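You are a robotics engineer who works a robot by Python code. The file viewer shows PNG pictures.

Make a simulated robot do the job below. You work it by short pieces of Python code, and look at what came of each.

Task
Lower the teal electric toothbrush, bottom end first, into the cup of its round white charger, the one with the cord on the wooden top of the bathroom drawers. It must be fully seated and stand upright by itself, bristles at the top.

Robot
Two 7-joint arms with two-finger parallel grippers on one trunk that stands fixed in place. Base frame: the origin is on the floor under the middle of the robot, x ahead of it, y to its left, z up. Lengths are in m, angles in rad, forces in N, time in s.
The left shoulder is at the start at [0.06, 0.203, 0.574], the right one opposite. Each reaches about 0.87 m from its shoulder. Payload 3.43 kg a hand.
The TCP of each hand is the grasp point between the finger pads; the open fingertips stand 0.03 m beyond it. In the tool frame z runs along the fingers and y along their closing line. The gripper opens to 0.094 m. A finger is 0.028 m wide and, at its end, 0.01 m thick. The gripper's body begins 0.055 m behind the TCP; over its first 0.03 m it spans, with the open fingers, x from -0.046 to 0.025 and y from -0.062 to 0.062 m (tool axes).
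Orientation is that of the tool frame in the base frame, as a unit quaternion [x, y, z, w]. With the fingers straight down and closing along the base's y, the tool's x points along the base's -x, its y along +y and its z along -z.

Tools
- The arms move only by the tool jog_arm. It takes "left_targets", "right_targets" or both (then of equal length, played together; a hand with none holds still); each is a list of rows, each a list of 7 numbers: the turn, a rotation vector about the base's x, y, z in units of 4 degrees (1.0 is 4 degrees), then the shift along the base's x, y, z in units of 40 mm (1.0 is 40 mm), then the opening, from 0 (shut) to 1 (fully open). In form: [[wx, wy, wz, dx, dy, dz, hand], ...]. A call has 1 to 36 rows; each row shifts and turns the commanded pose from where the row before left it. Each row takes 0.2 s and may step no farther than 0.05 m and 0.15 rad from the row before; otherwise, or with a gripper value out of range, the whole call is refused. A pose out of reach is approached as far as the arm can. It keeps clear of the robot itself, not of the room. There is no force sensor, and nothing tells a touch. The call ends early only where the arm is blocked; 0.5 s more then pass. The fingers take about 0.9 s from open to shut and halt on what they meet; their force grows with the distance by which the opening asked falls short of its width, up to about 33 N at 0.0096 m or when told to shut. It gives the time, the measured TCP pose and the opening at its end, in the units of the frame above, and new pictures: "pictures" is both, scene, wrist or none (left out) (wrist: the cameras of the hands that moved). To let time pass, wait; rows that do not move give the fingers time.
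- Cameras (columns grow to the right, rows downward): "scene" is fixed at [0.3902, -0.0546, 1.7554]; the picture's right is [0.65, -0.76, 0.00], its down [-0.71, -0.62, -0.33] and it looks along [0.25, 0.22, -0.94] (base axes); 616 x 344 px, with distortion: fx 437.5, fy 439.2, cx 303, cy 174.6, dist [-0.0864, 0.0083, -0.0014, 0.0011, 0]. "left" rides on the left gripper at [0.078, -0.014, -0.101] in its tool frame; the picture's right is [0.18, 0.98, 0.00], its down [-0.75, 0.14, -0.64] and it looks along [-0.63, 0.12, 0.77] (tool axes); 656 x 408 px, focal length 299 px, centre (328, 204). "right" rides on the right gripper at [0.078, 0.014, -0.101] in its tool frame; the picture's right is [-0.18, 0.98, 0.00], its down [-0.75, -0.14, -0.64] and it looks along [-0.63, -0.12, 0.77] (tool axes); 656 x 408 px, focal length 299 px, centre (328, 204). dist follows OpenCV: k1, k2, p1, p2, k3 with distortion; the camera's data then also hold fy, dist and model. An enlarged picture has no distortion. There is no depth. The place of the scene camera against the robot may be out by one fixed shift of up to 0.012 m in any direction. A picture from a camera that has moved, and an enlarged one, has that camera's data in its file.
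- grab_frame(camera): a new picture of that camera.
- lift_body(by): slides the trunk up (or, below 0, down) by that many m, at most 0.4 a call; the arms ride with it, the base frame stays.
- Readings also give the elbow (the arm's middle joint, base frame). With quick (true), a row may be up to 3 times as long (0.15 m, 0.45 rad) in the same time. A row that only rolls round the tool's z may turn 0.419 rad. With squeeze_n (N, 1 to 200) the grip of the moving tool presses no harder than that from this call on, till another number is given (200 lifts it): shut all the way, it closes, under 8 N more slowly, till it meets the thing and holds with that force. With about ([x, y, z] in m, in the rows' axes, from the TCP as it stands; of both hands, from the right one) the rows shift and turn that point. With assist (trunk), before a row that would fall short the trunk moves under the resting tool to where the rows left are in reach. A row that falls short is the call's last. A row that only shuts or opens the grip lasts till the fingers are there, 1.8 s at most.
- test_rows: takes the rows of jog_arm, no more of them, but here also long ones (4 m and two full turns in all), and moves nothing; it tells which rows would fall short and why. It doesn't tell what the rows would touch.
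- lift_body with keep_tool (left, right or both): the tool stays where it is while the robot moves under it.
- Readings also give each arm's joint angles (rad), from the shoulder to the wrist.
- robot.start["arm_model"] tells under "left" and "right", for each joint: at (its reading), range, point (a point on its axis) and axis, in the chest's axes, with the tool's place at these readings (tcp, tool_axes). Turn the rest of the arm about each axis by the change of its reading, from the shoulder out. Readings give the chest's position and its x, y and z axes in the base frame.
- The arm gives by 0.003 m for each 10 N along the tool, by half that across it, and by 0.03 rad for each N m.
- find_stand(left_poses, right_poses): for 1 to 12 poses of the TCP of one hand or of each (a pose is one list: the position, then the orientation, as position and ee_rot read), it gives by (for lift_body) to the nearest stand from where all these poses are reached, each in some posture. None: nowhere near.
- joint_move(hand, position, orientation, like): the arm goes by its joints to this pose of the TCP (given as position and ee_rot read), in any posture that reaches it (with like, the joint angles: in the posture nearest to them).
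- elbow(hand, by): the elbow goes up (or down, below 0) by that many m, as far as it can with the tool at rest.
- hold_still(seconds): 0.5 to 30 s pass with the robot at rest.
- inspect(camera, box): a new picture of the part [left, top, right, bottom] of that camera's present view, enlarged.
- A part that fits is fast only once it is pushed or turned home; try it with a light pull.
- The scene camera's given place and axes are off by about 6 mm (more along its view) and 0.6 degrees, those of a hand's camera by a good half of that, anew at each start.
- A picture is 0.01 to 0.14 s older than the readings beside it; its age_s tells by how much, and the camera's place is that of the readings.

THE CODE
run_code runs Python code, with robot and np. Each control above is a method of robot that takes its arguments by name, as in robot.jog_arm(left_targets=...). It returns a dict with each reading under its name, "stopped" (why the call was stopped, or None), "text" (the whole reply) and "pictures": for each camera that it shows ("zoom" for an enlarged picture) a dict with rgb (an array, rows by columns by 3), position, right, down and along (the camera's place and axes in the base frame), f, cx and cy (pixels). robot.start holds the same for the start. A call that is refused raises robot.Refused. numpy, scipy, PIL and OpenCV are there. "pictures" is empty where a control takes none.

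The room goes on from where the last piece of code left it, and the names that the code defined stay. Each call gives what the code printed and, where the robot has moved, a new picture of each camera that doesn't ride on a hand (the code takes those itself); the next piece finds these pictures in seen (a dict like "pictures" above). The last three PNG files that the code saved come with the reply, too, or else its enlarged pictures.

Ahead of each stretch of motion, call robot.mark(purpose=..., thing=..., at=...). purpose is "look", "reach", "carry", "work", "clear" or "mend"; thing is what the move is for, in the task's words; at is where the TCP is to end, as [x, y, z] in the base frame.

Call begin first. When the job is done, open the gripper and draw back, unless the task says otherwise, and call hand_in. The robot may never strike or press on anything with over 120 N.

Request:
begin()

```text
The code runs in /workdir/runs/start0.
clock: 0.0
left_position: [0.4245, 0.2031, 0.8471]
left_ee_rot: [0.0, 1.0, 0.0, -0.001]
left_finger_gap: 0.0942
left_joint angles: [-0.408, 0.197, 0.023, 1.098, -0.351, 1.972, 0.312]
left_elbow: [0.1533, 0.2778, 0.8987]
right_position: [0.425, -0.2028, 0.8577]
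right_ee_rot: [0.001, 1.0, 0.001, 0.001]
right_finger_gap: 0.0942
right_joint angles: [-0.953, 0.269, -0.752, 1.035, -0.175, 1.977, 0.15]
right_elbow: [0.148, -0.2346, 0.9054]
trunk travel left (down, up): [-0.129, 0.121]
chest position: [0.002, 0.0001, 0.5721]
chest axes: [[1.0, 0.0, -0.002], [0.0, 1.0, -0.0001], [0.002, 0.0001, 1.0]]
at 0 s; pictures: scene
```

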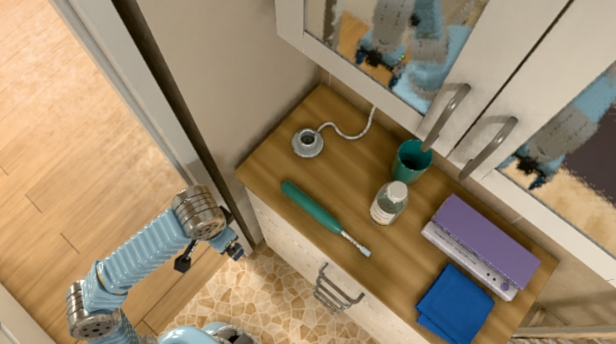

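```python
from PIL import Image
import json
s=robot.start
print(s.keys())
print({k:v for k,v in s.items() if k not in('pictures','text')})
for k,p in s['pictures'].items():
    print(k,{a:(b if a!='rgb' else b.shape) for a,b in p.items()})
a=robot.inspect(camera='scene',box=[260,110,420,270])
print(a['text'])
Image.fromarray(a['pictures']['zoom']['rgb']).save('z1.png')
l=robot.grab_frame(camera='left'); r=robot.grab_frame(camera='right')
print(l['text'])
Image.fromarray(l['pictures']['left']['rgb']).save('l.png')
Image.fromarray(r['pictures']['right']['rgb']).save('r.png')
```

```text
dict_keys(['stopped', 'text', 'clock', 'left_position', 'left_ee_rot', 'left_finger_gap', 'left_joint angles', 'left_elbow', 'right_position', 'right_ee_rot', 'right_finger_gap', 'right_joint angles', 'right_elbow', 'trunk travel left (down, up)', 'chest position', 'chest axes', 'pictures', 'arm_model'])
{'stopped': None, 'clock': 0.0, 'left_position': [0.4245, 0.2031, 0.8471], 'left_ee_rot': [0.0, 1.0, 0.0, -0.001], 'left_finger_gap': 0.0942, 'left_joint angles': [-0.408, 0.197, 0.023, 1.098, -0.351, 1.972, 0.312], 'left_elbow': [0.1533, 0.2778, 0.8987], 'right_position': [0.425, -0.2028, 0.8577], 'right_ee_rot': [0.001, 1.0, 0.001, 0.001], 'right_finger_gap': 0.0942, 'right_joint angles': [-0.953, 0.269, -0.752, 1.035, -0.175, 1.977, 0.15], 'right_elbow': [0.148, -0.2346, 0.9054], 'trunk travel left (down, up)': [-0.129, 0.121], 'chest position': [0.002, 0.0001, 0.5721], 'chest axes': [[1.0, 0.0, -0.002], [0.0, 1.0, -0.0001], [0.002, 0.0001, 1.0]], 'arm_model': {'left': {'at': [-0.40858, 0.19792, 0.02234, 1.09816, -0.35064, 1.97292, 0.31294], 'range': [[-2.25147, 2.25147], [-1.46608, 2.05949], [-2.56563, 2.56563], [0.03491, 2.56563], [-2.86234, 2.86234], [-2.00713, 2.00713], [-3.00197, 3.00197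]], 'point': [[0.0592, 0.1473, -0.1509], [0.0589, 0.2028, 0.0012], [0.0773, 0.2298, 0.0988], [0.1527, 0.2764, 0.3251], [0.2323, 0.2637, 0.3966], [0.4207, 0.2027, 0.4814], [0.4209, 0.2027, 0.4114]], 'axis': [[-0.0018, 0.3428, 0.9394], [0.398, 0.8621, -0.3138], [-0.1785, -0.2627, -0.9482], [0.418, 0.8522, -0.3148], [-0.8744, 0.2833, -0.3939], [0.3079, 0.9514, 0.001], [-0.0029, -0.0001, 1.0]], 'slides': [False, False, False, False, False, False, False], 'tcp': [0.4213, 0.2027, 0.2764], 'tool_axes': [[-1.0, 0.0, -0.0029], [0.0, 1.0, 0.0001], [0.0029, 0.0001, -1.0]]}, 'right': {'at': [-0.9533, 0.26896, -0.75154, 1.03463, -0.17401, 1.97659, 0.14957], 'range': [[-2.25147, 2.25147], [-1.46608, 2.05949], [-2.56563, 2.56563], [0.03491, 2.56563], [-2.86234, 2.86234], [-2.00713, 2.00713], [-3.00197, 3.00197]], 'point': [[0.0592, -0.1474, -0.1509], [0.0589, -0.2029, 0.0012], [0.0745, -0.216, 0.1021], [0.1462, -0.2379, 0.3332], [0.225, -0.2324, 0.4066], [0.4204, -0.2029, 0.4924], [0.4206, -0.2029, 0.4224]], 'axis': [[0.0018, 0.343, -0.9394], [-0.8157, 0.5439, 0.197], [0.152, -0.1271, 0.9802], [-0.215, 0.9637, 0.1583], [0.907, 0.1369, 0.3983], [-0.149, 0.9888, -0.0005], [0.0039, 0.0001, -1.0]], 'slides': [False, False, False, False, False, False, False], 'tcp': [0.4211, -0.2029, 0.2874], 'tool_axes': [[-1.0, -0.0001, -0.0039], [-0.0001, 1.0, 0.0001], [0.0039, 0.0001, -1.0]]}}}
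scene {'position': array([ 0.3902, -0.0546,  1.7554]), 'right': array([ 0.6542, -0.7563,  0.    ]), 'down': array([-0.7129, -0.6166, -0.3341]), 'along': array([ 0.2527,  0.2186, -0.9425]), 'f': 437.5, 'cx': 303.0, 'cy': 174.6, 'fy': 439.2, 'dist': array([-0.0864,  0.0083, -0.0014,  0.0011,  0.    ]), 'model': 'radial', 'age_s': 0.033, 'rgb': (344, 616, 3)}
right {'position': array([ 0.3468, -0.1878,  0.9583]), 'right': array([0.1839, 0.9829, 0.001 ]), 'down': array([ 0.7529, -0.1415,  0.6427]), 'along': array([ 0.6319, -0.1174, -0.7661]), 'f': 299.4, 'cx': 328.0, 'cy': 204.0, 'age_s': 0.04, 'rgb': (408, 656, 3)}
left {'position': array([0.347 , 0.1885, 0.9466]), 'right': array([-0.1852,  0.9827,  0.0018]), 'down': array([0.7547, 0.1411, 0.6407]), 'along': array([ 0.6294,  0.1199, -0.7677]), 'f': 299.4, 'cx': 328.0, 'cy': 204.0, 'age_s': 0.015, 'rgb': (408, 656, 3)}
2.15 times; it has an f, cx and cy of its own
taken
at 0 s; pictures: z1.png, l.png, r.png
```

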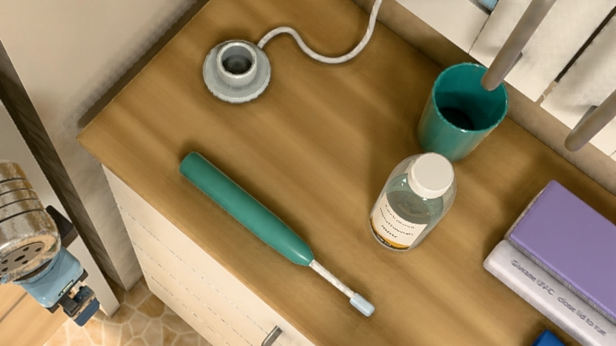

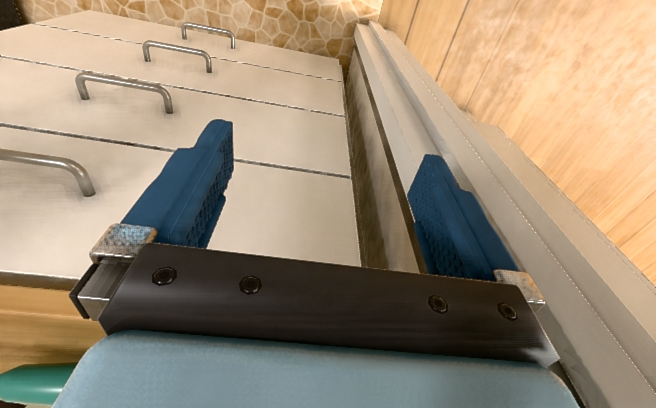

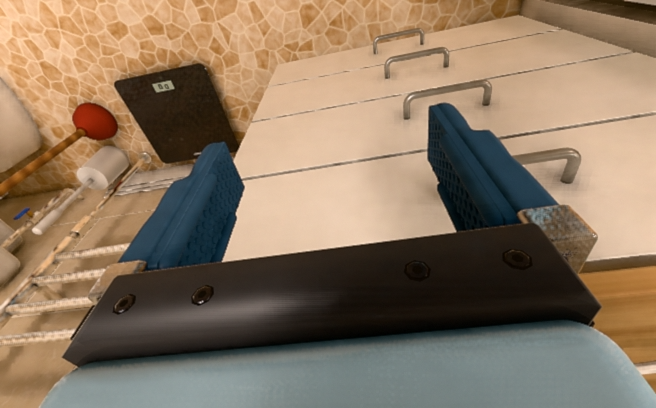

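```python
import cv2
from scipy.spatial.transform import Rotation as R
def ray(p,u,v):
    if 'dist' in p and p.get('dist') is not None and np.any(p['dist']):
        K=np.array([[p['f'],0,p['cx']],[0,p.get('fy',p['f']),p['cy']],[0,0,1]])
        x,y=cv2.undistortPoints(np.array([[[u,v]]],float),K,np.array(p['dist']))[0,0]
    else:
        x=(u-p['cx'])/p['f']; y=(v-p['cy'])/p.get('fy',p['f'])
    d=np.array(p['along'])+x*np.array(p['right'])+y*np.array(p['down'])
    return np.array(p['position']),d/np.linalg.norm(d)
def atz(p,u,v,z):
    o,d=ray(p,u,v); return o+d*(z-o[2])/d[2]
def proj(p,X):
    X=np.array(X,float)-p['position']
    x,y,z=X@p['right'],X@p['down'],X@p['along']
    x/=z;y/=z
    if 'dist' in p and p.get('dist') is not None:
        k1,k2,p1,p2,k3=p['dist']; r2=x*x+y*y
        f=1+k1*r2+k2*r2*r2+k3*r2**3
        x,y=x*f+2*p1*x*y+p2*(r2+2*x*x), y*f+p1*(r2+2*y*y)+2*p2*x*y
    return np.array([p['cx']+p['f']*x,p['cy']+p.get('fy',p['f'])*y])
def tri(*rays):
    A=np.zeros((3,3));b=np.zeros(3)
    for o,d in rays:
        M=np.eye(3)-np.outer(d,d);A+=M;b+=M@o
    X=np.linalg.solve(A,b)
    return X,[float(np.linalg.norm((np.eye(3)-np.outer(d,d))@(X-o))) for o,d in rays]
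def zoom(cam,box,name):
    a=robot.inspect(camera=cam,box=box); p=a['pictures']['zoom']
    Image.fromarray(p['rgb']).save(name); return p
S0=s['pictures']['scene'];L0=s['pictures']['left'];R0=s['pictures']['right']
zc=zoom('scene',[270,115,370,171],'zc.png')
zb=zoom('scene',[270,170,380,262],'zb.png')
zl=zoom('left',[0,250,250,408],'zl.png')
print({k:v for k,v in zc.items() if k!='rgb'}, zc['rgb'].shape)
```

```text
{'position': array([ 0.3902, -0.0546,  1.7554]), 'right': array([ 0.6542, -0.7563,  0.    ]), 'down': array([-0.7129, -0.6166, -0.3341]), 'along': array([ 0.2527,  0.2186, -0.9425]), 'f': 2689.3, 'cx': 203.1, 'cy': 367.0, 'age_s': 0.033} (346, 616, 3)
at 0 s; pictures: zc.png, zb.png, zl.png
```

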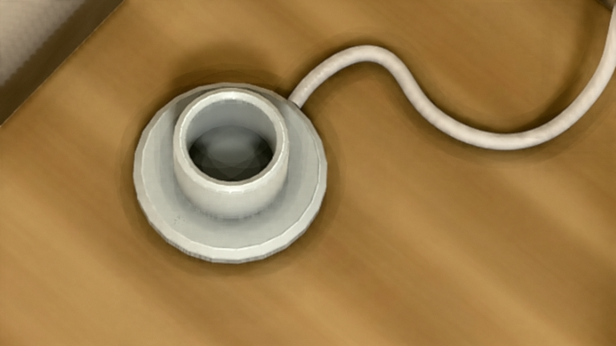

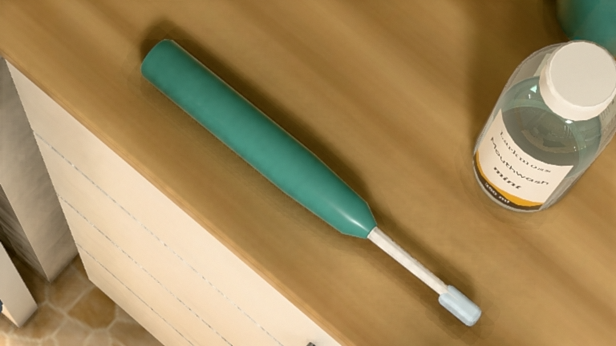

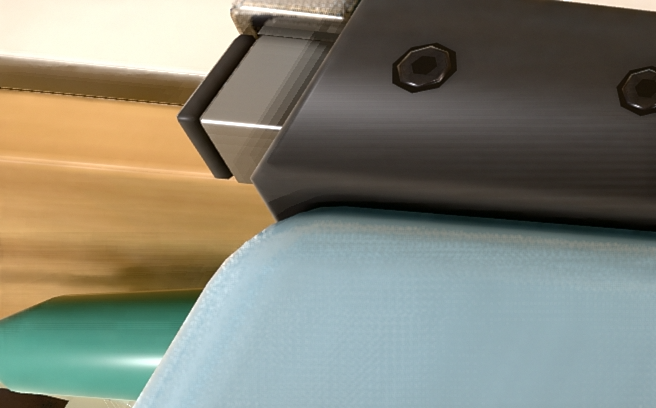

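```python
zr=zoom('right',[500,230,656,408],'zr.png')
ze=zoom('scene',[225,140,335,250],'ze.png')
for z in [0.80,0.84,0.86,0.88,0.9,0.92]:
    print(z,'edge scene',atz(zb,8,60,z).round(3),atz(zb,330,345,z).round(3),'left',atz(zl,0,157,z).round(3),atz(zl,200,174,z).round(3))
    print('    brush',atz(zb,155,58,z+0.014).round(3),atz(zb,372,232,z+0.014).round(3),atz(zb,475,320,z+0.014).round(3),'left',atz(zl,0,355,z+0.014).round(3),atz(zl,150,345,z+0.014).round(3))
```

```text
0.8 edge scene [0.539 0.249 0.8  ] [ 0.534 -0.01   0.8  ] left [ 0.645 -0.057  0.8  ] [0.645 0.008 0.8  ]
    brush [0.595 0.178 0.814] [0.598 0.012 0.814] [ 0.597 -0.064  0.814] left [ 0.802 -0.117  0.814] [ 0.777 -0.046  0.814]
0.84 edge scene [0.532 0.236 0.84 ] [ 0.528 -0.012  0.84 ] left [0.564 0.01  0.84 ] [0.564 0.057 0.84 ]
    brush [0.587 0.169 0.854] [0.59  0.01  0.854] [ 0.589 -0.064  0.854] left [ 0.665 -0.025  0.854] [0.647 0.025 0.854]
0.86 edge scene [0.529 0.23  0.86 ] [ 0.525 -0.013  0.86 ] left [0.523 0.043 0.86 ] [0.523 0.082 0.86 ]
    brush [0.582 0.164 0.874] [0.585 0.008 0.874] [ 0.584 -0.064  0.874] left [0.596 0.021 0.874] [0.582 0.06  0.874]
0.88 edge scene [0.526 0.224 0.88 ] [ 0.522 -0.014  0.88 ] left [0.483 0.077 0.88 ] [0.482 0.106 0.88 ]
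    brush [0.578 0.159 0.894] [0.581 0.007 0.894] [ 0.58  -0.063  0.894] left [0.528 0.067 0.894] [0.518 0.095 0.894]
0.9 edge scene [0.523 0.217 0.9  ] [ 0.519 -0.015  0.9  ] left [0.442 0.11  0.9  ] [0.442 0.131 0.9  ]
    brush [0.574 0.154 0.914] [0.576 0.005 0.914] [ 0.575 -0.063  0.914] left [0.459 0.113 0.914] [0.453 0.131 0.914]
0.92 edge scene [0.52  0.211 0.92 ] [ 0.516 -0.016  0.92 ] left [0.401 0.144 0.92 ] [0.401 0.156 0.92 ]
    brush [0.569 0.149 0.934] [0.572 0.004 0.934] [ 0.571 -0.063  0.934] left [0.39  0.159 0.934] [0.388 0.166 0.934]
at 0 s; pictures: zr.png, ze.png
```

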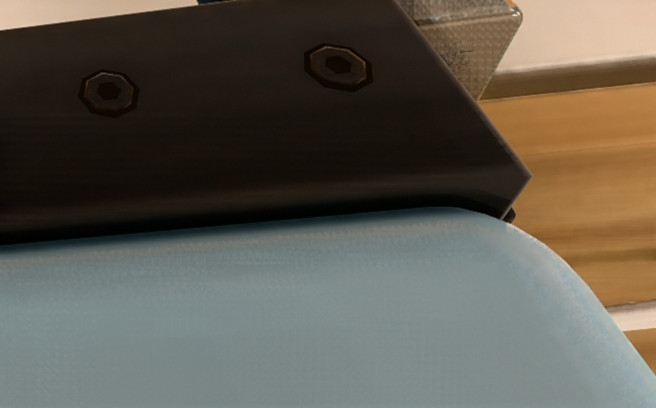

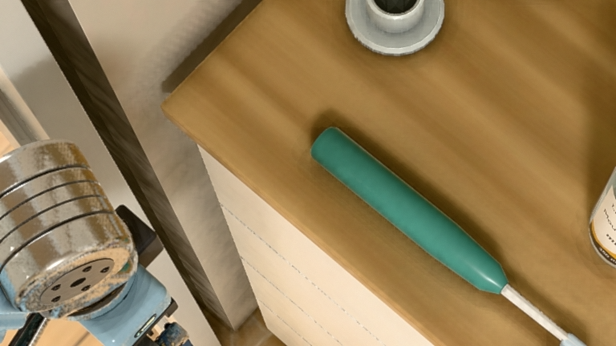

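```python
Z=0.858
za=zoom('scene',[180,0,480,170],'za.png')
zf=zoom('scene',[100,150,340,344],'zf.png')
Image.fromarray(S0['rgb']).resize((1848,1032),Image.LANCZOS).save('sbig.png')
for n,(u,v,z) in dict(fl=(236,172,Z),bl=(321,84,Z),br=(558,262,Z),bottle=(383,213,Z),cup=(404,172,Z)).items():
    print(n,atz(S0,u,v,z).round(3))
print('charger',atz(zc,231,173,Z+0.008).round(4),atz(zc,231,136,Z+0.035).round(4))
for z in [1.1,1.15,1.2,1.25,1.3]:
    print(z,atz(S0,277,35,z).round(3),atz(S0,440,155,z).round(3),atz(S0,616,275,z).round(3))
```

```text
fl [0.539 0.268 0.858]
bl [0.829 0.269 0.858]
br [ 0.833 -0.378  0.858]
bottle [ 0.677 -0.031  0.858]
cup [ 0.78  -0.01   0.858]
charger [0.6913 0.1926 0.866 ] [0.6929 0.1943 0.893 ]
1.1 [0.737 0.307 1.1  ] [ 0.737 -0.049  1.1  ] [ 0.757 -0.374  1.1  ]
1.15 [0.71 0.28 1.15] [ 0.711 -0.05   1.15 ] [ 0.729 -0.35   1.15 ]
1.2 [0.684 0.252 1.2  ] [ 0.684 -0.05   1.2  ] [ 0.701 -0.326  1.2  ]
1.25 [0.657 0.225 1.25 ] [ 0.658 -0.05   1.25 ] [ 0.673 -0.301  1.25 ]
1.3 [0.631 0.197 1.3  ] [ 0.631 -0.051  1.3  ] [ 0.645 -0.277  1.3  ]
at 0 s; pictures: za.png, zf.png, sbig.png
```

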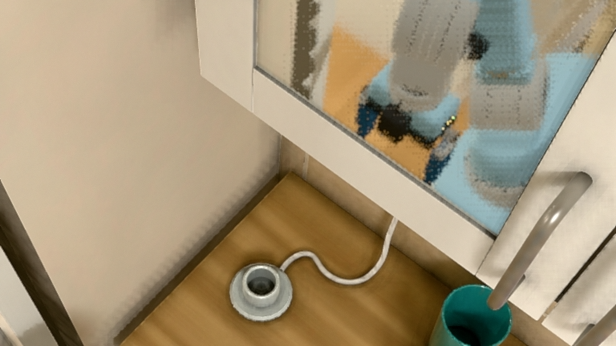

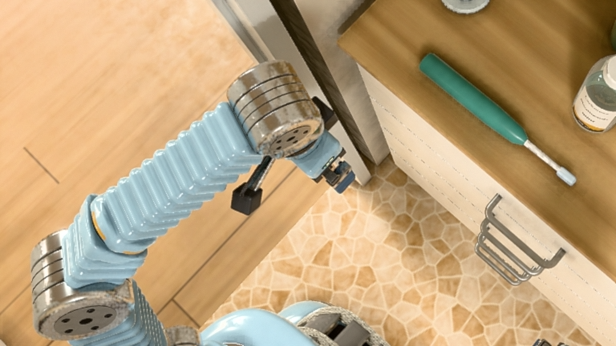

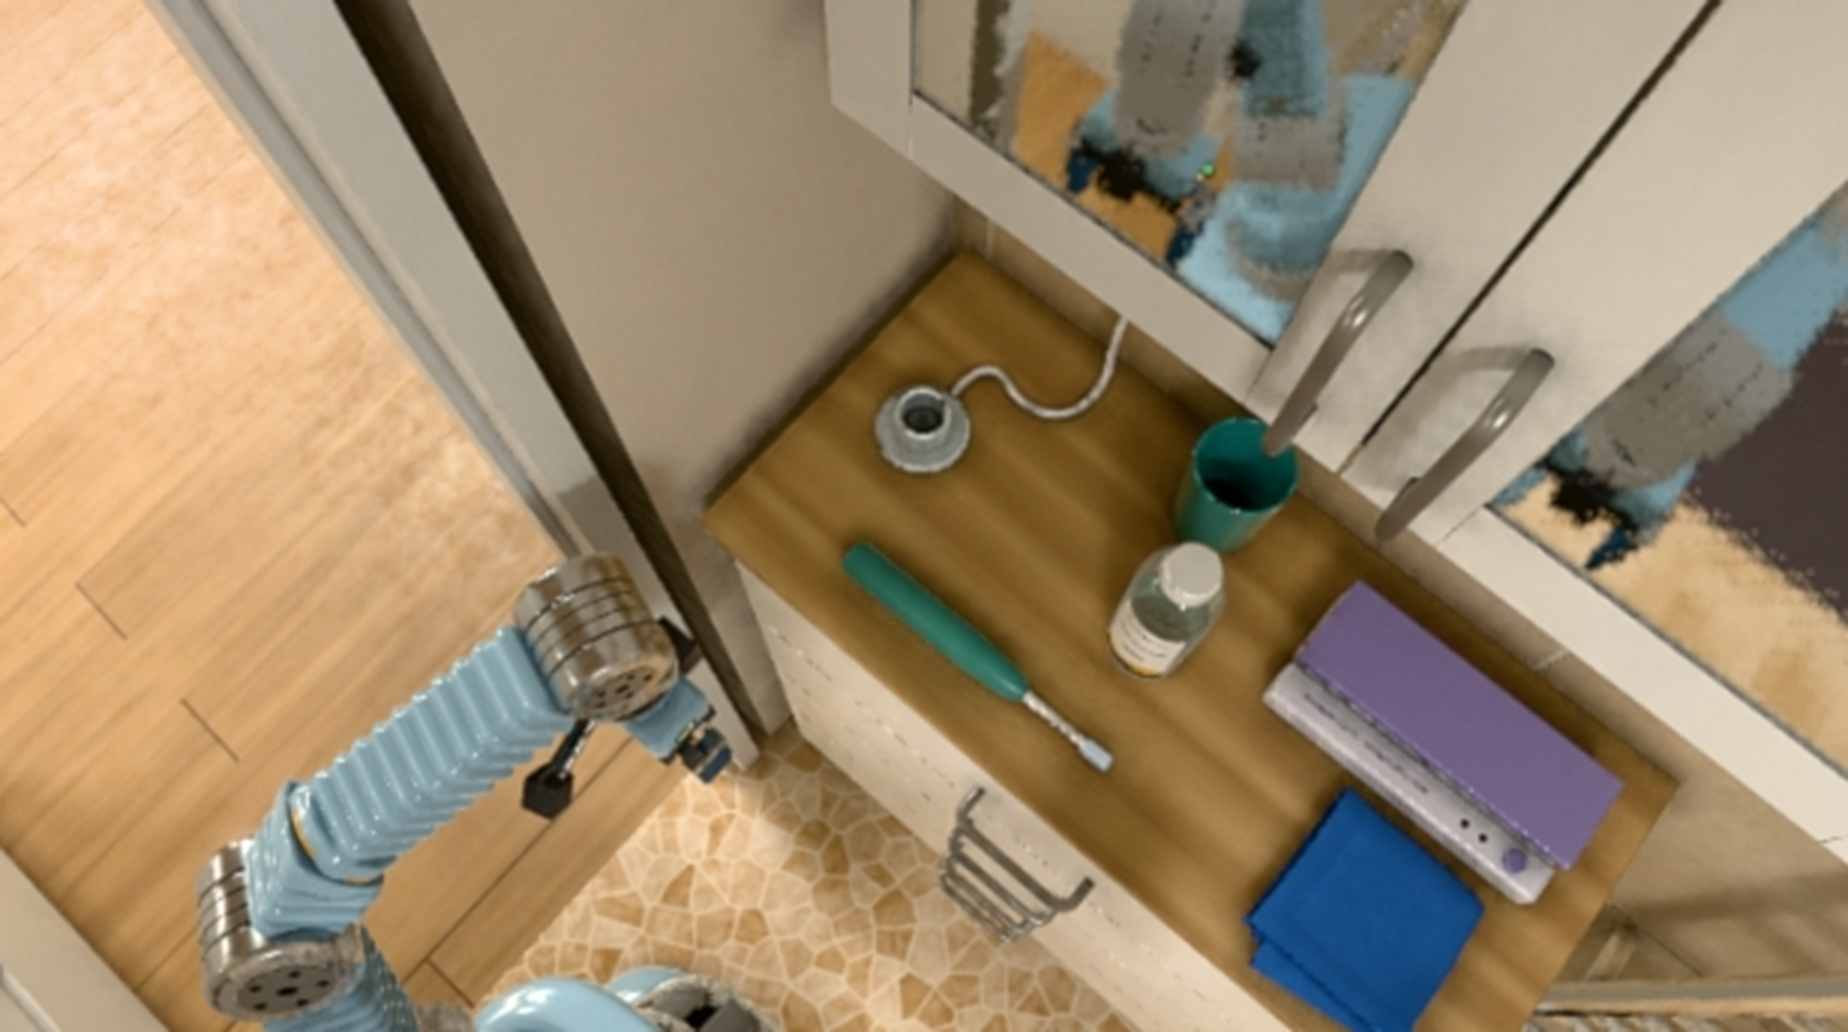

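```python
f1=zoom('left',[110,105,330,265],'f1.png')
f2=zoom('left',[380,140,560,300],'f2.png')
zh=zoom('scene',[320,215,385,265],'zh.png')
AM=s['arm_model']
def fk(q,side='left',lift=0.0):
    m=AM[side]; T=np.eye(4); pts=[]
    for i in range(7):
        a=np.array(m['axis'][i]);a/=np.linalg.norm(a);p=np.array(m['point'][i])
        pts.append((T@np.r_[p,1])[:3])
        Rm=R.from_rotvec(a*(q[i]-m['at'][i])).as_matrix()
        Ti=np.eye(4);Ti[:3,:3]=Rm;Ti[:3,3]=p-Rm@p
        T=T@Ti
    off=np.array([0.002,0,0.5721+lift])
    return (T@np.r_[m['tcp'],1])[:3]+off, T[:3,:3]@np.array(m['tool_axes']).T, np.array(pts)+off
from scipy.optimize import least_squares
def ik(P,Rt,side='left',lift=0.12,q0=None,w=0.002):
    rg=np.array(AM[side]['range']); q0=np.array(AM[side]['at']) if q0 is None else np.array(q0)
    def f(q):
        p,r,_=fk(q,side,lift)
        return np.r_[p-P,0.2*R.from_matrix(r@Rt.T).as_rotvec(),w*(q-q0)]
    o=least_squares(f,np.clip(q0,rg[:,0]+.031,rg[:,1]-.031),bounds=(rg[:,0]+.03,rg[:,1]-.03))
    return o.x,np.linalg.norm(o.fun[:6])
def Rgrasp(th,ph):
    th,ph=np.radians([th,ph])
    z=np.array([0,np.sin(th),-np.cos(th)]);x=np.array([0,np.cos(th),np.sin(th)]);y=np.cross(z,x)
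    return R.from_rotvec([0,-ph,0]).as_matrix()@np.c_[x,y,z]
def Rplace(th,ps):
    th,ps=np.radians([th,ps])
    z=np.array([np.cos(th),0,-np.sin(th)]);x=np.array([-np.sin(th),0,-np.cos(th)]);y=np.cross(z,x)
    return R.from_rotvec([0,0,ps]).as_matrix()@np.c_[x,y,z]
for th in [15,20,25,30,35]:
  for ph in [0,5,8,12]:
    Rt=Rgrasp(th,ph);P=np.array([0.583,0.105,0.872])-0.021*Rt[:,2]
    q,e=ik(P,Rt); q2,e2=ik(P+[-0.02,0,0.04],Rt,q0=q)
    print(th,ph,q.round(2),round(e,4),round(e2,4),fk(q,lift=.12)[2][3].round(2))
  Rt=Rplace(th,10);P=np.array([0.692,0.193,0.97])-0.021*Rt[:,2]
  q,e=ik(P,Rt);print('  place',q.round(2),round(e,4),fk(q,lift=.12)[2][3].round(2))
```

```text
15 0 [-0.67  0.9  -0.74  0.46 -0.05  1.98 -1.46] 0.0117 0.0218 [0.3  0.12 0.93]
15 5 [-0.54  0.84 -0.11  0.48 -0.55  1.98 -1.3 ] 0.0004 0.0084 [0.3  0.14 0.93]
15 8 [-0.48  0.76  0.11  0.64 -0.71  1.9  -1.19] 0.0001 0.0011 [0.29 0.16 0.95]
15 12 [-0.47  0.68  0.15  0.8  -0.73  1.8  -1.11] 0.0001 0.0 [0.27 0.18 0.96]
  place [-0.38  0.27 -0.01  1.48 -1.5   0.61  1.27] 0.0001 [0.18 0.27 1.01]
20 0 [-0.71  0.94 -0.85  0.46 -0.05  1.98 -1.5 ] 0.0128 0.0225 [0.3  0.11 0.92]
20 5 [-0.62  0.89 -0.38  0.45 -0.43  1.98 -1.37] 0.0009 0.0094 [0.3  0.12 0.93]
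20 8 [-0.52  0.79  0.07  0.61 -0.76  1.93 -1.21] 0.0001 0.002 [0.29 0.15 0.94]
20 12 [-0.51  0.71  0.11  0.77 -0.79  1.83 -1.12] 0.0001 0.0 [0.28 0.17 0.96]
  place [-0.43  0.3  -0.08  1.4  -1.26  0.64  1.05] 0.0001 [0.18 0.26 1.01]
25 0 [-0.75  0.98 -0.95  0.46 -0.05  1.98 -1.53] 0.0134 0.0227 [0.3  0.09 0.92]
25 5 [-0.69  0.93 -0.59  0.44 -0.34  1.98 -1.42] 0.0015 0.0101 [0.3  0.1  0.92]
25 8 [-0.56  0.83  0.02  0.59 -0.81  1.96 -1.22] 0.0001 0.0028 [0.3  0.14 0.94]
25 12 [-0.55  0.74  0.06  0.75 -0.84  1.87 -1.12] 0.0001 0.0 [0.28 0.15 0.95]
  place [-0.44  0.33 -0.1   1.3  -1.06  0.72  0.86] 0.0001 [0.19 0.25 1.01]
30 0 [-0.78  1.02 -1.04  0.46 -0.05  1.98 -1.56] 0.0135 0.0223 [0.3  0.08 0.91]
30 5 [-0.73  0.98 -0.74  0.44 -0.3   1.98 -1.45] 0.002 0.0102 [0.3  0.09 0.92]
30 8 [-0.6   0.86 -0.06  0.57 -0.83  1.98 -1.25] 0.0002 0.0032 [0.3  0.12 0.93]
30 12 [-0.58  0.78  0.02  0.73 -0.89  1.9  -1.13] 0.0001 0.0001 [0.28 0.14 0.95]
  place [-0.44  0.37 -0.09  1.19 -0.9   0.82  0.71] 0.0001 [0.2  0.25 1.  ]
35 0 [-0.8   1.06 -1.13  0.46 -0.06  1.98 -1.6 ] 0.0131 0.0213 [0.3  0.07 0.91]
35 5 [-0.76  1.02 -0.85  0.44 -0.29  1.98 -1.48] 0.0022 0.0099 [0.3  0.08 0.91]
35 8 [-0.66  0.9  -0.21  0.55 -0.8   1.98 -1.28] 0.0002 0.0033 [0.3  0.11 0.93]
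35 12 [-0.62  0.82 -0.02  0.71 -0.94  1.92 -1.14] 0.0001 0.0001 [0.29 0.13 0.94]
  place [-0.43  0.42 -0.08  1.06 -0.79  0.94  0.59] 0.0 [0.22 0.24 1.  ]
at 0 s; pictures: f1.png, f2.png, zh.png
```

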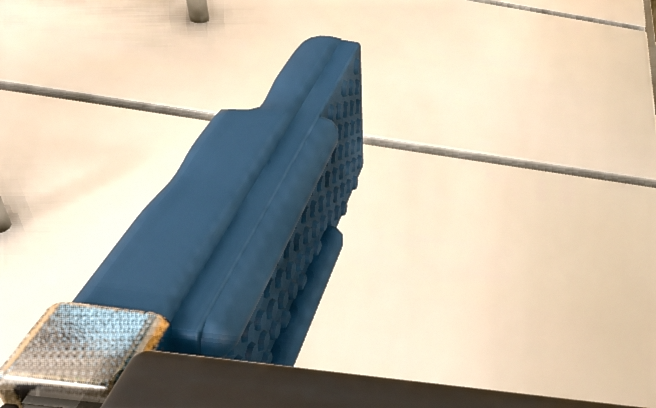

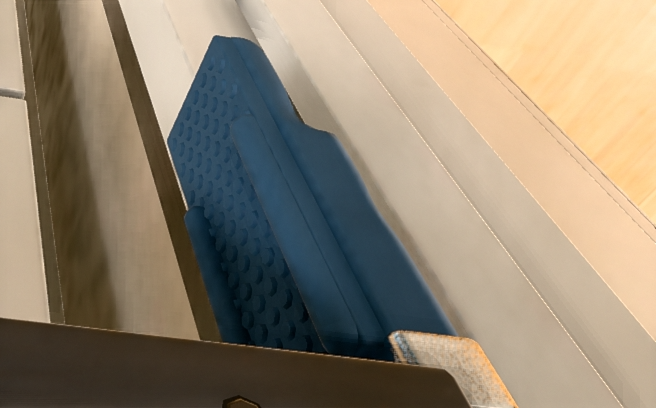

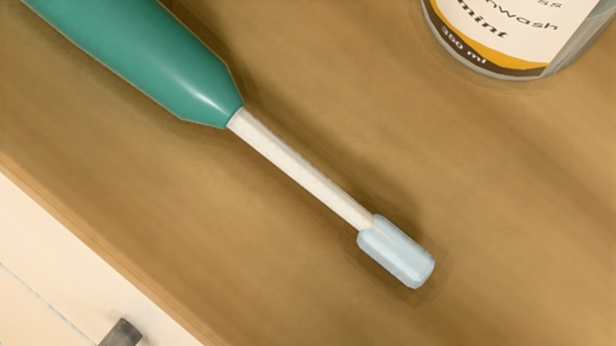

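```python
def pose(r,side='left'): return np.array(r[side+'_position']),R.from_quat(r[side+'_ee_rot']).as_matrix()
P0,Rt0=pose(s)
def tool_y(p,u,v,y,P,Rt):
    o,d=ray(p,u,v);o=Rt.T@(o-P);d=Rt.T@d
    return o+d*(y-o[1])/d[1]
for u,v in [(360,43),(363,165),(340,120),(342,235)]: print('f1',tool_y(f1,u,v,-0.0471,P0,Rt0).round(4))
for u,v in [(215,36),(167,140),(230,125),(186,212)]: print('f2',tool_y(f2,u,v,0.0471,P0,Rt0).round(4))
print('brush width', np.linalg.norm(atz(zb,205,63,.872)-atz(zb,175,104,.872)))
def P7(P,Rt): return list(map(float,P))+list(map(float,R.from_matrix(Rt).as_quat()))
for th,ph in [(20,10),(25,10),(30,10),(25,8),(25,5)]:
    Rg=Rgrasp(th,ph);Pg=np.array([0.583,0.105,0.872])-0.021*Rg[:,2]
    Rp=Rplace(th,10);Pp=np.array([0.692,0.193,0.97])-0.021*Rp[:,2]
    r=robot.find_stand(left_poses=[P7(Pg,Rg),P7(Pg+[-0.02,0,0.04],Rg),P7(Pp,Rp)])
    print(th,ph,r['text'])
```

```text
f1 [ 0.01   -0.0471  0.0327]
f1 [-0.0176 -0.0471  0.0335]
f1 [ 0.0024 -0.0471  0.0179]
f1 [-0.0225 -0.0471  0.0163]
f2 [0.0118 0.0471 0.0298]
f2 [-0.0145  0.0471  0.0301]
f2 [0.0056 0.0471 0.0094]
f2 [-0.016   0.0471  0.0092]
brush width 0.02935091114280758
20 10 by: None
25 10 by: None
30 10 by: None
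25 8 by: None
25 5 by: None
at 0 s; pictures: scene
```

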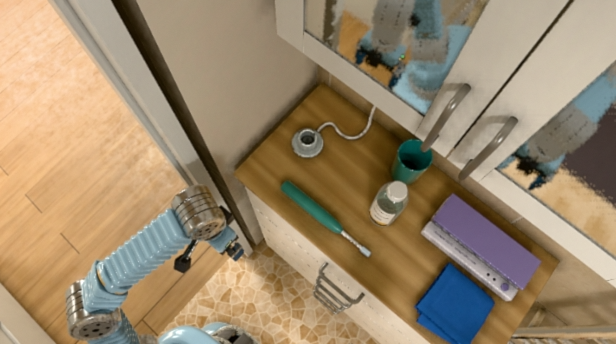

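```python
for th in [0,15,25,35]:
    out=[]
    for ph in [0,8,12,16,20,30]:
        Rg=Rgrasp(th,ph);Pg=np.array([0.583,0.105,0.872])-0.021*Rg[:,2]
        out.append((ph,robot.find_stand(left_poses=[P7(Pg,Rg)])['text'],robot.find_stand(right_poses=[P7(Pg,Rg)])['text']))
    Rp=Rplace(th,10);Pp=np.array([0.692,0.193,0.97])-0.021*Rp[:,2]
    print(th,out,'place',robot.find_stand(left_poses=[P7(Pp,Rp)])['text'])
```

```text
0 [(0, 'by: None', 'by: None'), (8, 'by: None', 'by: None'), (12, 'by: None', 'by: None'), (16, 'by: 0.1', 'by: None'), (20, 'by: 0.1', 'by: None'), (30, 'by: 0.1', 'by: None')] place by: 0.1
15 [(0, 'by: None', 'by: None'), (8, 'by: None', 'by: None'), (12, 'by: None', 'by: None'), (16, 'by: None', 'by: None'), (20, 'by: 0.1', 'by: None'), (30, 'by: 0.1', 'by: 0.1')] place by: 0.1
25 [(0, 'by: None', 'by: None'), (8, 'by: None', 'by: None'), (12, 'by: None', 'by: None'), (16, 'by: None', 'by: None'), (20, 'by: 0.1', 'by: None'), (30, 'by: 0.1', 'by: 0.1')] place by: 0.1
35 [(0, 'by: None', 'by: None'), (8, 'by: None', 'by: None'), (12, 'by: None', 'by: None'), (16, 'by: None', 'by: 0.1'), (20, 'by: None', 'by: 0.1'), (30, 'by: 0.1', 'by: 0.1')] place by: 0.1
at 0 s; pictures: scene
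```

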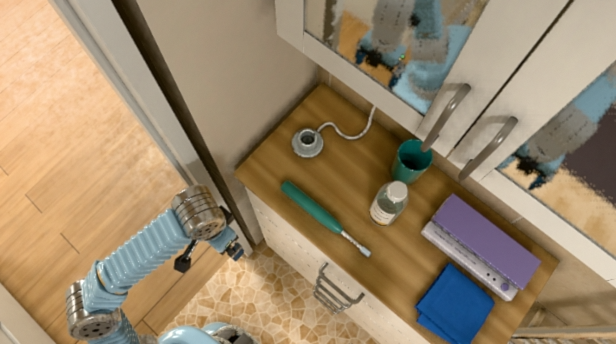

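```python
zd=zoom('left',[320,0,520,125],'zd.png')
for u,v in [(356,25),(368,24),(379,24),(345,58),(352,45)]: print((u,v),atz(L0,u,v,0).round(3))
for u,v in [(745,768),(762,737),(795,715)]: print('scene floor',atz(S0,u/3,v/3,0).round(3))
# vertical edges: triangulate in plan
def plan_line(p,a,b):
    o,d1=ray(p,*a);_,d2=ray(p,*b);n=np.cross(d1,d2);return n/np.linalg.norm(n),o
for z in [0.6,0.9,1.1,1.3]:
    print(z,[atz(S0,u/3,v/3,z).round(3)[:2] for u,v in [(150,0),(330,0),(410,0)]])
print('left lines',plan_line(L0,(356,25),(418,250)),plan_line(L0,(379,24),(656,310)))
```

```text
(356, 25) [0.479 0.293 0.   ]
(368, 24) [0.471 0.325 0.   ]
(379, 24) [0.465 0.355 0.   ]
(345, 58) [0.567 0.282 0.   ]
(352, 45) [0.53  0.294 0.   ]
scene floor [0.456 0.293 0.   ]
scene floor [0.502 0.304 0.   ]
scene floor [0.553 0.29  0.   ]
0.6 [array([0.609, 1.286]), array([0.744, 1.116]), array([0.803, 1.043])]
0.9 [array([0.552, 0.938]), array([0.652, 0.812]), array([0.696, 0.758])]
1.1 [array([0.514, 0.706]), array([0.591, 0.609]), array([0.624, 0.568])]
1.3 [array([0.477, 0.474]), array([0.53 , 0.407]), array([0.553, 0.378])]
left lines (array([ 0.51983858, -0.85398354, -0.02190806]), array([0.347 , 0.1885, 0.9466])) (array([ 0.87821434, -0.47756397,  0.02592737]), array([0.347 , 0.1885, 0.9466]))
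at 0 s; pictures: zd.png
```

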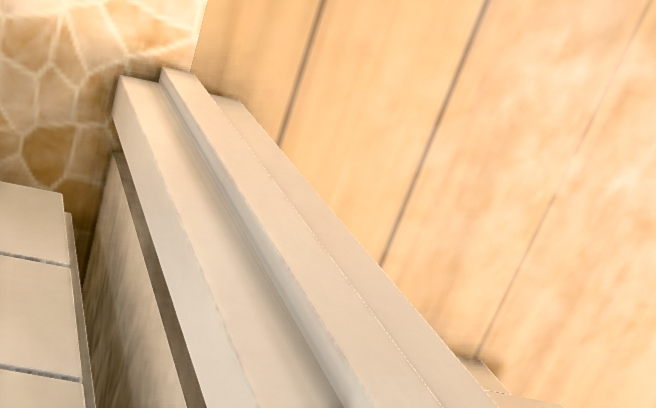

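```python
robot.mark(purpose='reach',thing='teal electric toothbrush',at=[0.578,0.10,0.89])
r=robot.lift_body(by=0.12)
print(r['text'])
L1=robot.grab_frame(camera='left')['pictures']['left'];R1=robot.grab_frame(camera='right')['pictures']['right']
Image.fromarray(L1['rgb']).save('l.png');Image.fromarray(R1['rgb']).save('r.png')
cur=r
```

```text
clock: 2.0
left_position: [0.425, 0.2031, 0.9653]
left_ee_rot: [0.0, 1.0, 0.0, -0.001]
left_finger_gap: 0.0942
left_joint angles: [-0.417, 0.197, 0.007, 1.101, -0.347, 1.97, 0.311]
left_elbow: [0.1546, 0.2744, 1.0192]
right_position: [0.4248, -0.2026, 0.9769]
right_ee_rot: [0.001, 1.0, 0.001, 0.0]
right_finger_gap: 0.0942
right_joint angles: [-0.955, 0.269, -0.754, 1.038, -0.173, 1.974, 0.15]
right_elbow: [0.1474, -0.2409, 1.0265]
trunk travel left (down, up): [-0.249, 0.001]
chest position: [0.0024, -0.0001, 0.6928]
chest axes: [[1.0, 0.0, -0.002], [0.0, 1.0, -0.0001], [0.002, 0.0001, 1.0]]
at 2 s; pictures: scene, l.png, r.png
```

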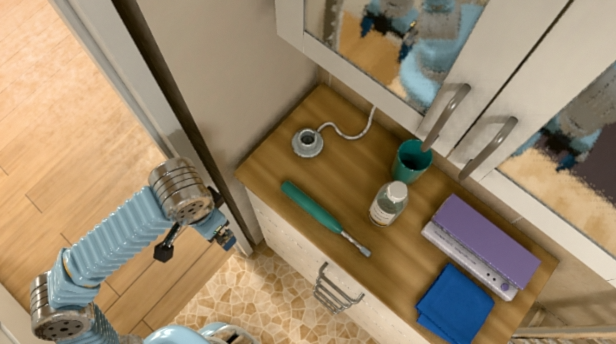

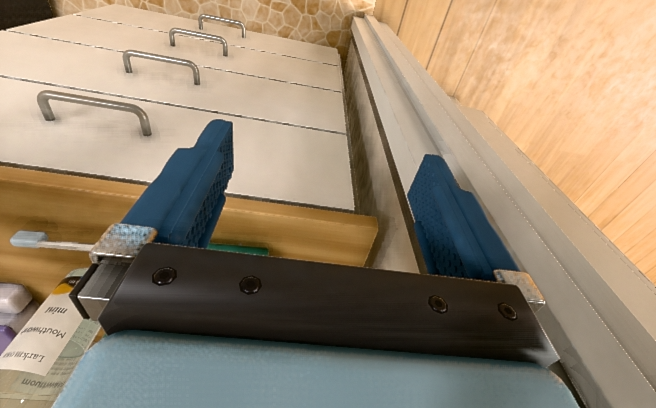

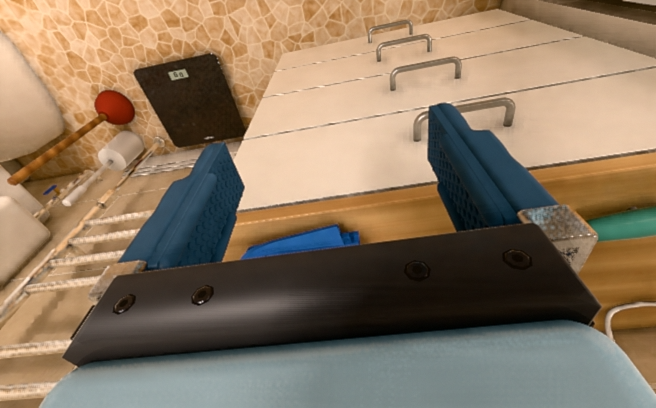

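```python
a1=zoom('left',[0,150,160,275],'a1.png')
a2=zoom('left',[200,180,400,290],'a2.png')
a3=zoom('right',[536,140,656,260],'a3.png')
```

```text
at 2 s; pictures: a1.png, a2.png, a3.png
```

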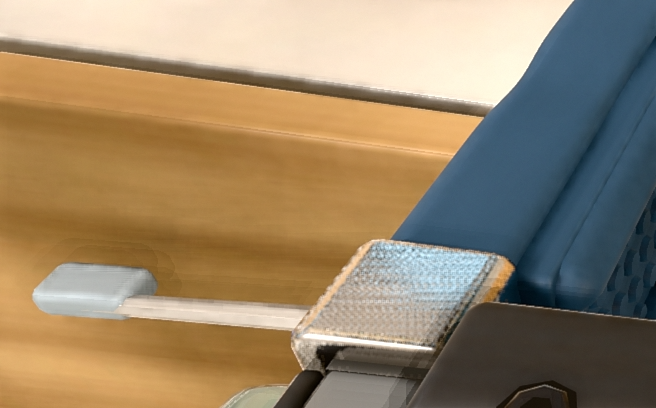

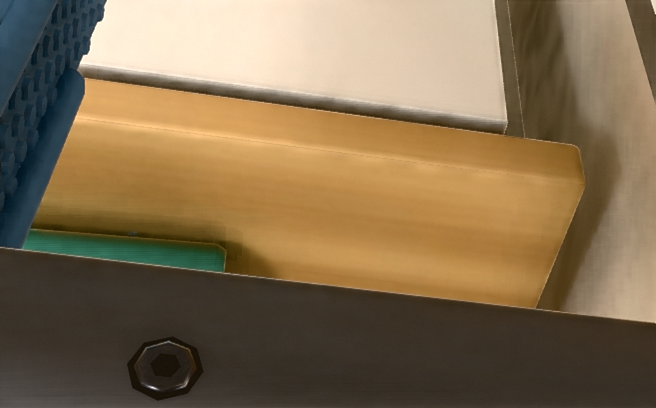

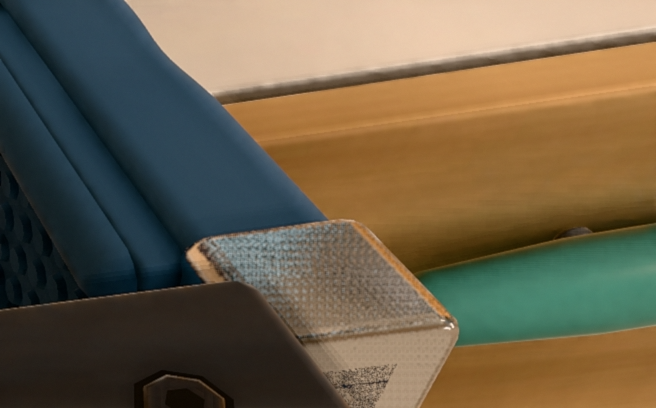

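```python
def plane(p,a,b):
    o,d1=ray(p,*a);_,d2=ray(p,*b);n=np.cross(d1,d2);n/=np.linalg.norm(n);return n,n@o
def line_at_y(pls,y):
    A=np.array([[n[0],n[2]] for n,d in pls]);b=np.array([d-n[1]*y for n,d in pls])
    return np.linalg.lstsq(A,b,rcond=None)[0].round(4)
pl0=plane(zl,(0,157),(200,174));pl1=plane(a1,(0,96),(452,154))
print('top edge',line_at_y([pl0,pl1],0.05))
pl0b=plane(zl,(0,88),(190,104));pl1b=plane(a1,(0,52),(484,116))
print('bottom edge',line_at_y([pl0b,pl1b],0.05))
print('right top edge',line_at_y([plane(zr,(520,160),(656,150)),plane(a3,(262,143),(656,84))],-0.05))
print('corner',tri(ray(a2,584,184),ray(ze,163,103)))
print('nub',tri(ray(a2,133,234),ray(a3,575,231)))
print('head',tri(ray(a1,95,291),ray(zh,396,251)))
print('neck/head',tri(ray(a1,128,307),ray(zh,366,221)))
print('bottom end',atz(a2,226,250,0.862))
n1=zoom('right',[620,190,656,226],'n1.png')
n2=zoom('left',[215,232,275,262],'n2.png')
```

```text
top edge [0.5559 0.8439]
bottom edge [0.556  0.8249]
right top edge [0.5442 0.8519]
corner (array([0.53383274, 0.270492  , 0.86584348]), [0.002723282385355489, 0.002723282385355559])
nub (array([0.64896911, 0.1330027 , 0.8038722 ]), [0.0013221426465404914, 0.0013221426465405478])
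head (array([ 0.59081595, -0.04767011,  0.87465742]), [0.007849361704302091, 0.007849361704302126])
neck/head (array([ 0.59058706, -0.03574411,  0.87928248]), [0.007496159592000867, 0.007496159592000851])
bottom end [0.58614645 0.17389598 0.862     ]
at 2 s; pictures: n1.png, n2.png
```

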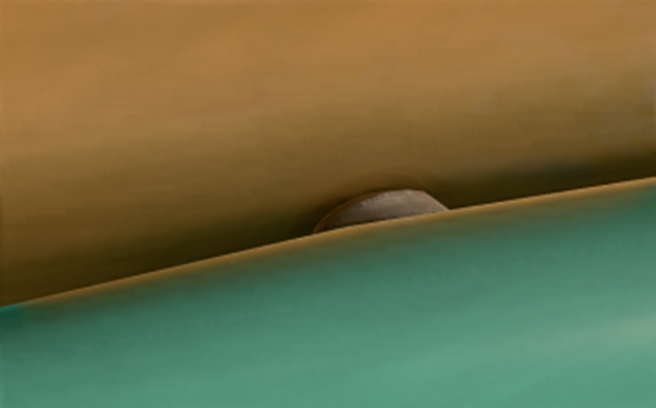

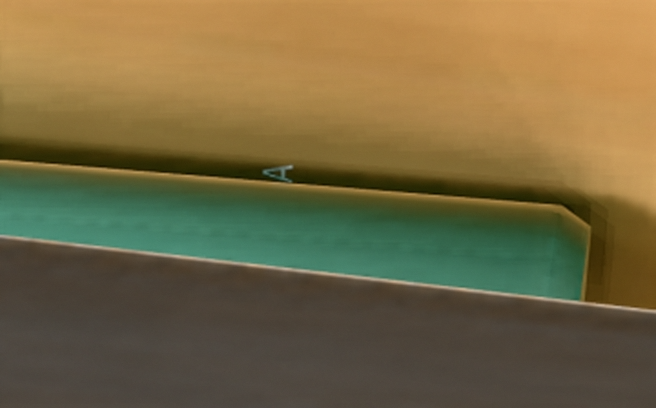

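```python
print('button',atz(n1,385,200,0.856),atz(n1,385,200,0.862))
from scipy.spatial.transform import Slerp
from scipy.interpolate import CubicSpline
U=np.radians(4)
def to_rows(P,Rt,poses):
    rows=[]
    for p,r,g in poses:
        w=R.from_matrix(r@Rt.T).as_rotvec()/U; d=(p-P)/0.04
        rows.append([float(x) for x in np.r_[w,d,g]]); P,Rt=p,r
    return rows
def ease(t): return t*t*(3-2*t)
def path(P,Rt,g0,P1,R1_,g1,n,ctrl=None,e=0.6,rt=(0,1)):
    out=[];sl=Slerp([0,1],R.from_matrix([Rt,R1_]))
    for i in range(1,n+1):
        t=i/n;t=e*ease(t)+(1-e)*t
        if ctrl is None: p=P+(P1-P)*t
        else:
            pts=[np.array(P)]+[np.array(c,float) for c in ctrl]+[np.array(P1)]
            while len(pts)>1: pts=[a+(b-a)*t for a,b in zip(pts,pts[1:])]
            p=pts[0]
        tr=float(np.clip((t-rt[0])/(rt[1]-rt[0]),0,1))
        out.append((p,sl(tr).as_matrix(),g0+(g1-g0)*t))
    return out
Pc,Rc=pose(cur)
for th in [20,25,30]:
  for ph in [6,9,12,15]:
    Rg=Rgrasp(th,ph);Pg=np.array([0.59,0.118,0.865])-0.025*Rg[:,2]
    Ph=Pg-0.045*Rg[:,2]+[-0.015,0,0]
    ps=path(Pc,Rc,1,Ph,Rg,0.55,16)+path(Ph,Rg,.55,Pg,Rg,.55,4)
    t=robot.test_rows(left_targets=to_rows(Pc,Rc,ps))
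    print(th,ph,t['text'][:400].replace('\n',' | '))
```

```text
button [0.5897226  0.07102915 0.856     ] [0.58319076 0.06407106 0.862     ]
20 6 left hand would fall short: row 9, 11, 13 (row 9: joint 6 at its end (1 is at the shoulder); short by 0.016 m and 0.122 rad; another posture of the arm reaches the last pose; with assist the robot looks for a place from which the rows are in reach)
20 9 every row is in reach
20 12 every row is in reach
20 15 every row is in reach
25 6 left hand would fall short: row 7, 8, 9, 10, 12, 15 (row 7: joint 6 at its end (1 is at the shoulder); short by 0.011 m and 0.087 rad; another posture of the arm reaches the last pose; with assist the robot looks for a place from which the rows are in reach)
25 9 every row is in reach
25 12 every row is in reach
25 15 every row is in reach
30 6 left hand would fall short: row 6, 7, 8, 9, 10, 11, 13, 16 (row 6: joint 6 at its end (1 is at the shoulder); short by 0.01 m and 0.087 rad; another posture of the arm reaches the last pose; with assist the robot looks for a place from which the rows are in reach)
30 9 left hand would fall short: row 8, 10 (row 8: joint 6 at its end (1 is at the shoulder); short by 0.016 m and 0.122 rad; another posture of the arm reaches the last pose; with assist the robot looks for a place from which the rows are in reach)
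30 12 every row is in reach
30 15 every row is in reach
at 2 s; pictures: scene
```

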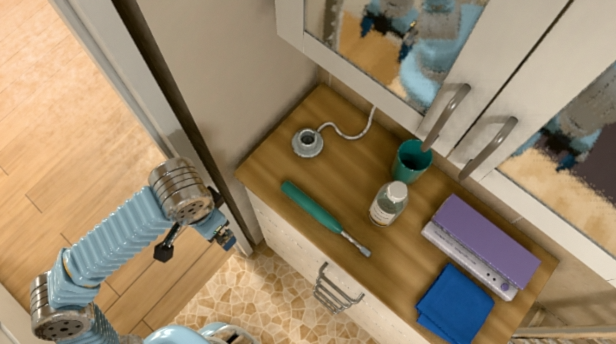

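```python
TH,PH=25,10
Rg=Rgrasp(TH,PH)
Ph=np.array([0.552,0.138,0.938])
ps=path(Pc,Rc,1,Ph,Rg,0.55,16,ctrl=[[0.47,0.165,0.96]])
rows=to_rows(Pc,Rc,ps)
t=robot.test_rows(left_targets=rows);print(t['text'])
if 'every row' in t['text']:
    cur=robot.jog_arm(left_targets=rows);print(cur['text'])
    Pc,Rc=Ph,Rg
    L2=robot.grab_frame(camera='left')['pictures']['left'];Image.fromarray(L2['rgb']).save('l.png')
    p,r_=pose(cur);print(p-Pc,R.from_matrix(r_@Rc.T).as_rotvec())
```

```text
every row is in reach
clock: 6.7
left_position: [0.5496, 0.138, 0.9404]
left_ee_rot: [0.674, 0.702, 0.211, -0.092]
left_finger_gap: 0.0519
left_joint angles: [-0.723, 0.682, -0.412, 0.684, -0.569, 1.904, -1.353]
left_elbow: [0.2521, 0.1481, 0.973]
right_position: [0.4245, -0.203, 0.978]
right_ee_rot: [0.001, 1.0, 0.001, 0.0]
right_finger_gap: 0.0942
right_joint angles: [-0.955, 0.269, -0.754, 1.035, -0.173, 1.977, 0.15]
right_elbow: [0.1478, -0.2377, 1.0241]
left joints allow a turn about the tool's z of: [1.745, -4.712]
trunk travel left (down, up): [-0.249, 0.001]
chest position: [0.0026, -0.0005, 0.6924]
chest axes: [[1.0, 0.0, -0.0023], [0.0, 1.0, 0.0005], [0.0023, -0.0005, 1.0]]
[-0.0024  0.      0.0024] [-0.00301685  0.00144948  0.00197894]
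at 7 s; pictures: scene, l.png
```

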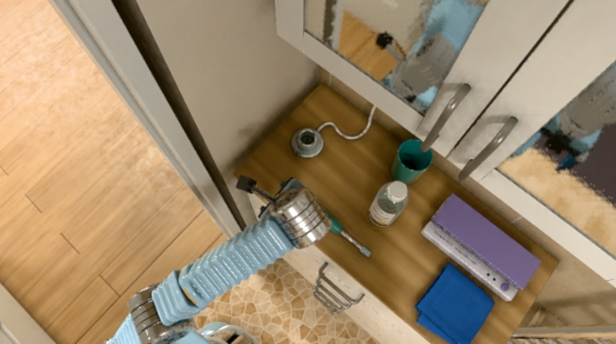

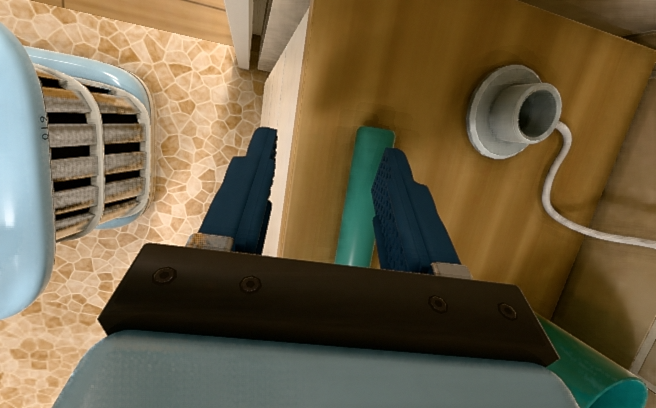

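```python
b1=zoom('left',[440,55,610,165],'b1.png')
b2=zoom('left',[240,105,480,275],'b2.png')
b3=zoom('left',[200,0,400,125],'b3.png')
st2=cur
```

```text
at 7 s; pictures: b1.png, b2.png, b3.png
```

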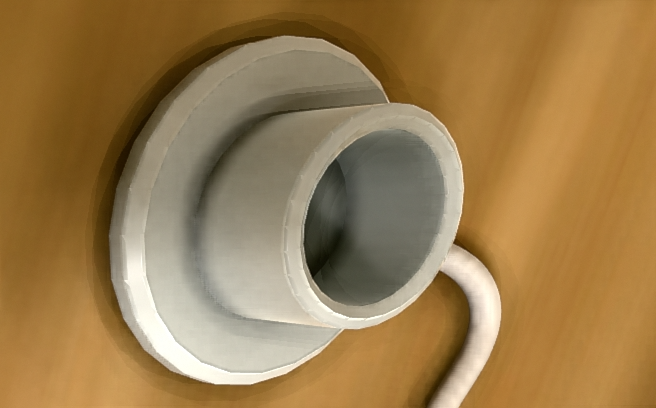

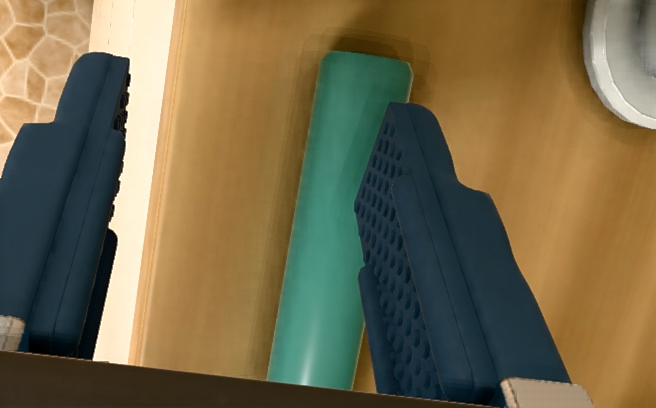

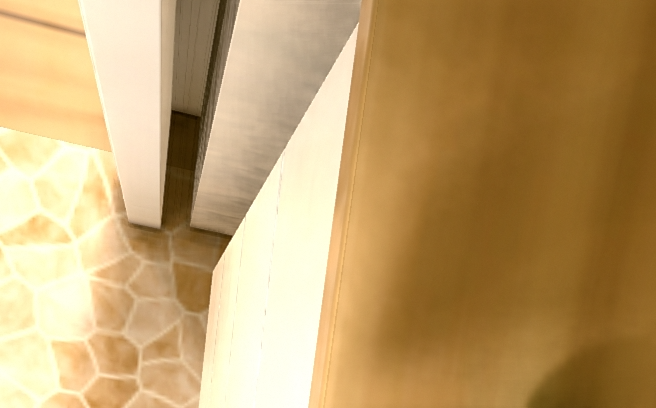

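```python
pl2=plane(b2,(186,0),(142,364)); pl2b=plane(b2,(176,0),(130,362))
for nm,pp in [('01',[pl0,pl1]),('02',[pl0,pl2]),('12',[pl1,pl2]),('a2-2',[plane(a2,(76,115),(580,181)),pl2])]:
    print('top',nm,line_at_y(pp,0.1))
for nm,pp in [('02',[pl0b,pl2b]),('12',[pl1b,pl2b])]:
    print('bot',nm,line_at_y(pp,0.1))
# brush silhouettes
sl_=plane(b2,(320,65),(267,380)); sr_=plane(b2,(413,72),(351,388)); s1=plane(n2,(0,160),(555,205)); s0a=plane(zl,(60,296),(195,290))
print(sl_,sr_,s1,s0a)
for y in [0.1,0.13,0.16]:
    A=[];b=[]
    for (n,d) in [sl_,sr_,s1]:
        sg=np.sign(n@np.array([0.59,y,0.866])-d)
        A.append([sg*n[0],sg*n[2],-1]);b.append(sg*(d-n[1]*y))
    print(y,np.linalg.solve(A,b).round(4))
print('rim',tri(ray(b1,374,217),ray(zc,231,140)))
for z in [0.885,0.89,0.895,0.9]: print(z,atz(b1,374,217,z).round(4),atz(zc,231,140,z).round(4))
```

```text
top 01 [0.5552 0.844 ]
top 02 [0.552  0.8456]
top 12 [0.5516 0.8479]
top a2-2 [0.5517 0.8475]
bot 02 [0.551 0.827]
bot 12 [0.5505 0.8307]
(array([-0.94025064, -0.01978418, -0.33990781]), np.float64(-0.8495776820889978)) (array([-0.89128331, -0.02389857, -0.45281666]), np.float64(-0.9447678047125067)) (array([0.65717469, 0.04108586, 0.75261768]), np.float64(1.0394093014018038)) (array([0.39219229, 0.11280107, 0.91294092]), np.float64(1.0215436023645514))
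0.1 [0.6018 0.8676 0.0131]
0.13 [0.6018 0.866  0.0132]
0.16 [0.6017 0.8644 0.0132]
rim (array([0.6889491 , 0.19306778, 0.90263301]), [0.002478682682372495, 0.002478682682372506])
0.885 [0.7095 0.1988 0.885 ] [0.6945 0.1956 0.885 ]
0.89 [0.704  0.1978 0.89  ] [0.6928 0.1941 0.89  ]
0.895 [0.6985 0.1969 0.895 ] [0.691  0.1927 0.895 ]
0.9 [0.693 0.196 0.9  ] [0.6893 0.1913 0.9   ]
at 7 s; pictures: none, as the robot has not moved
```

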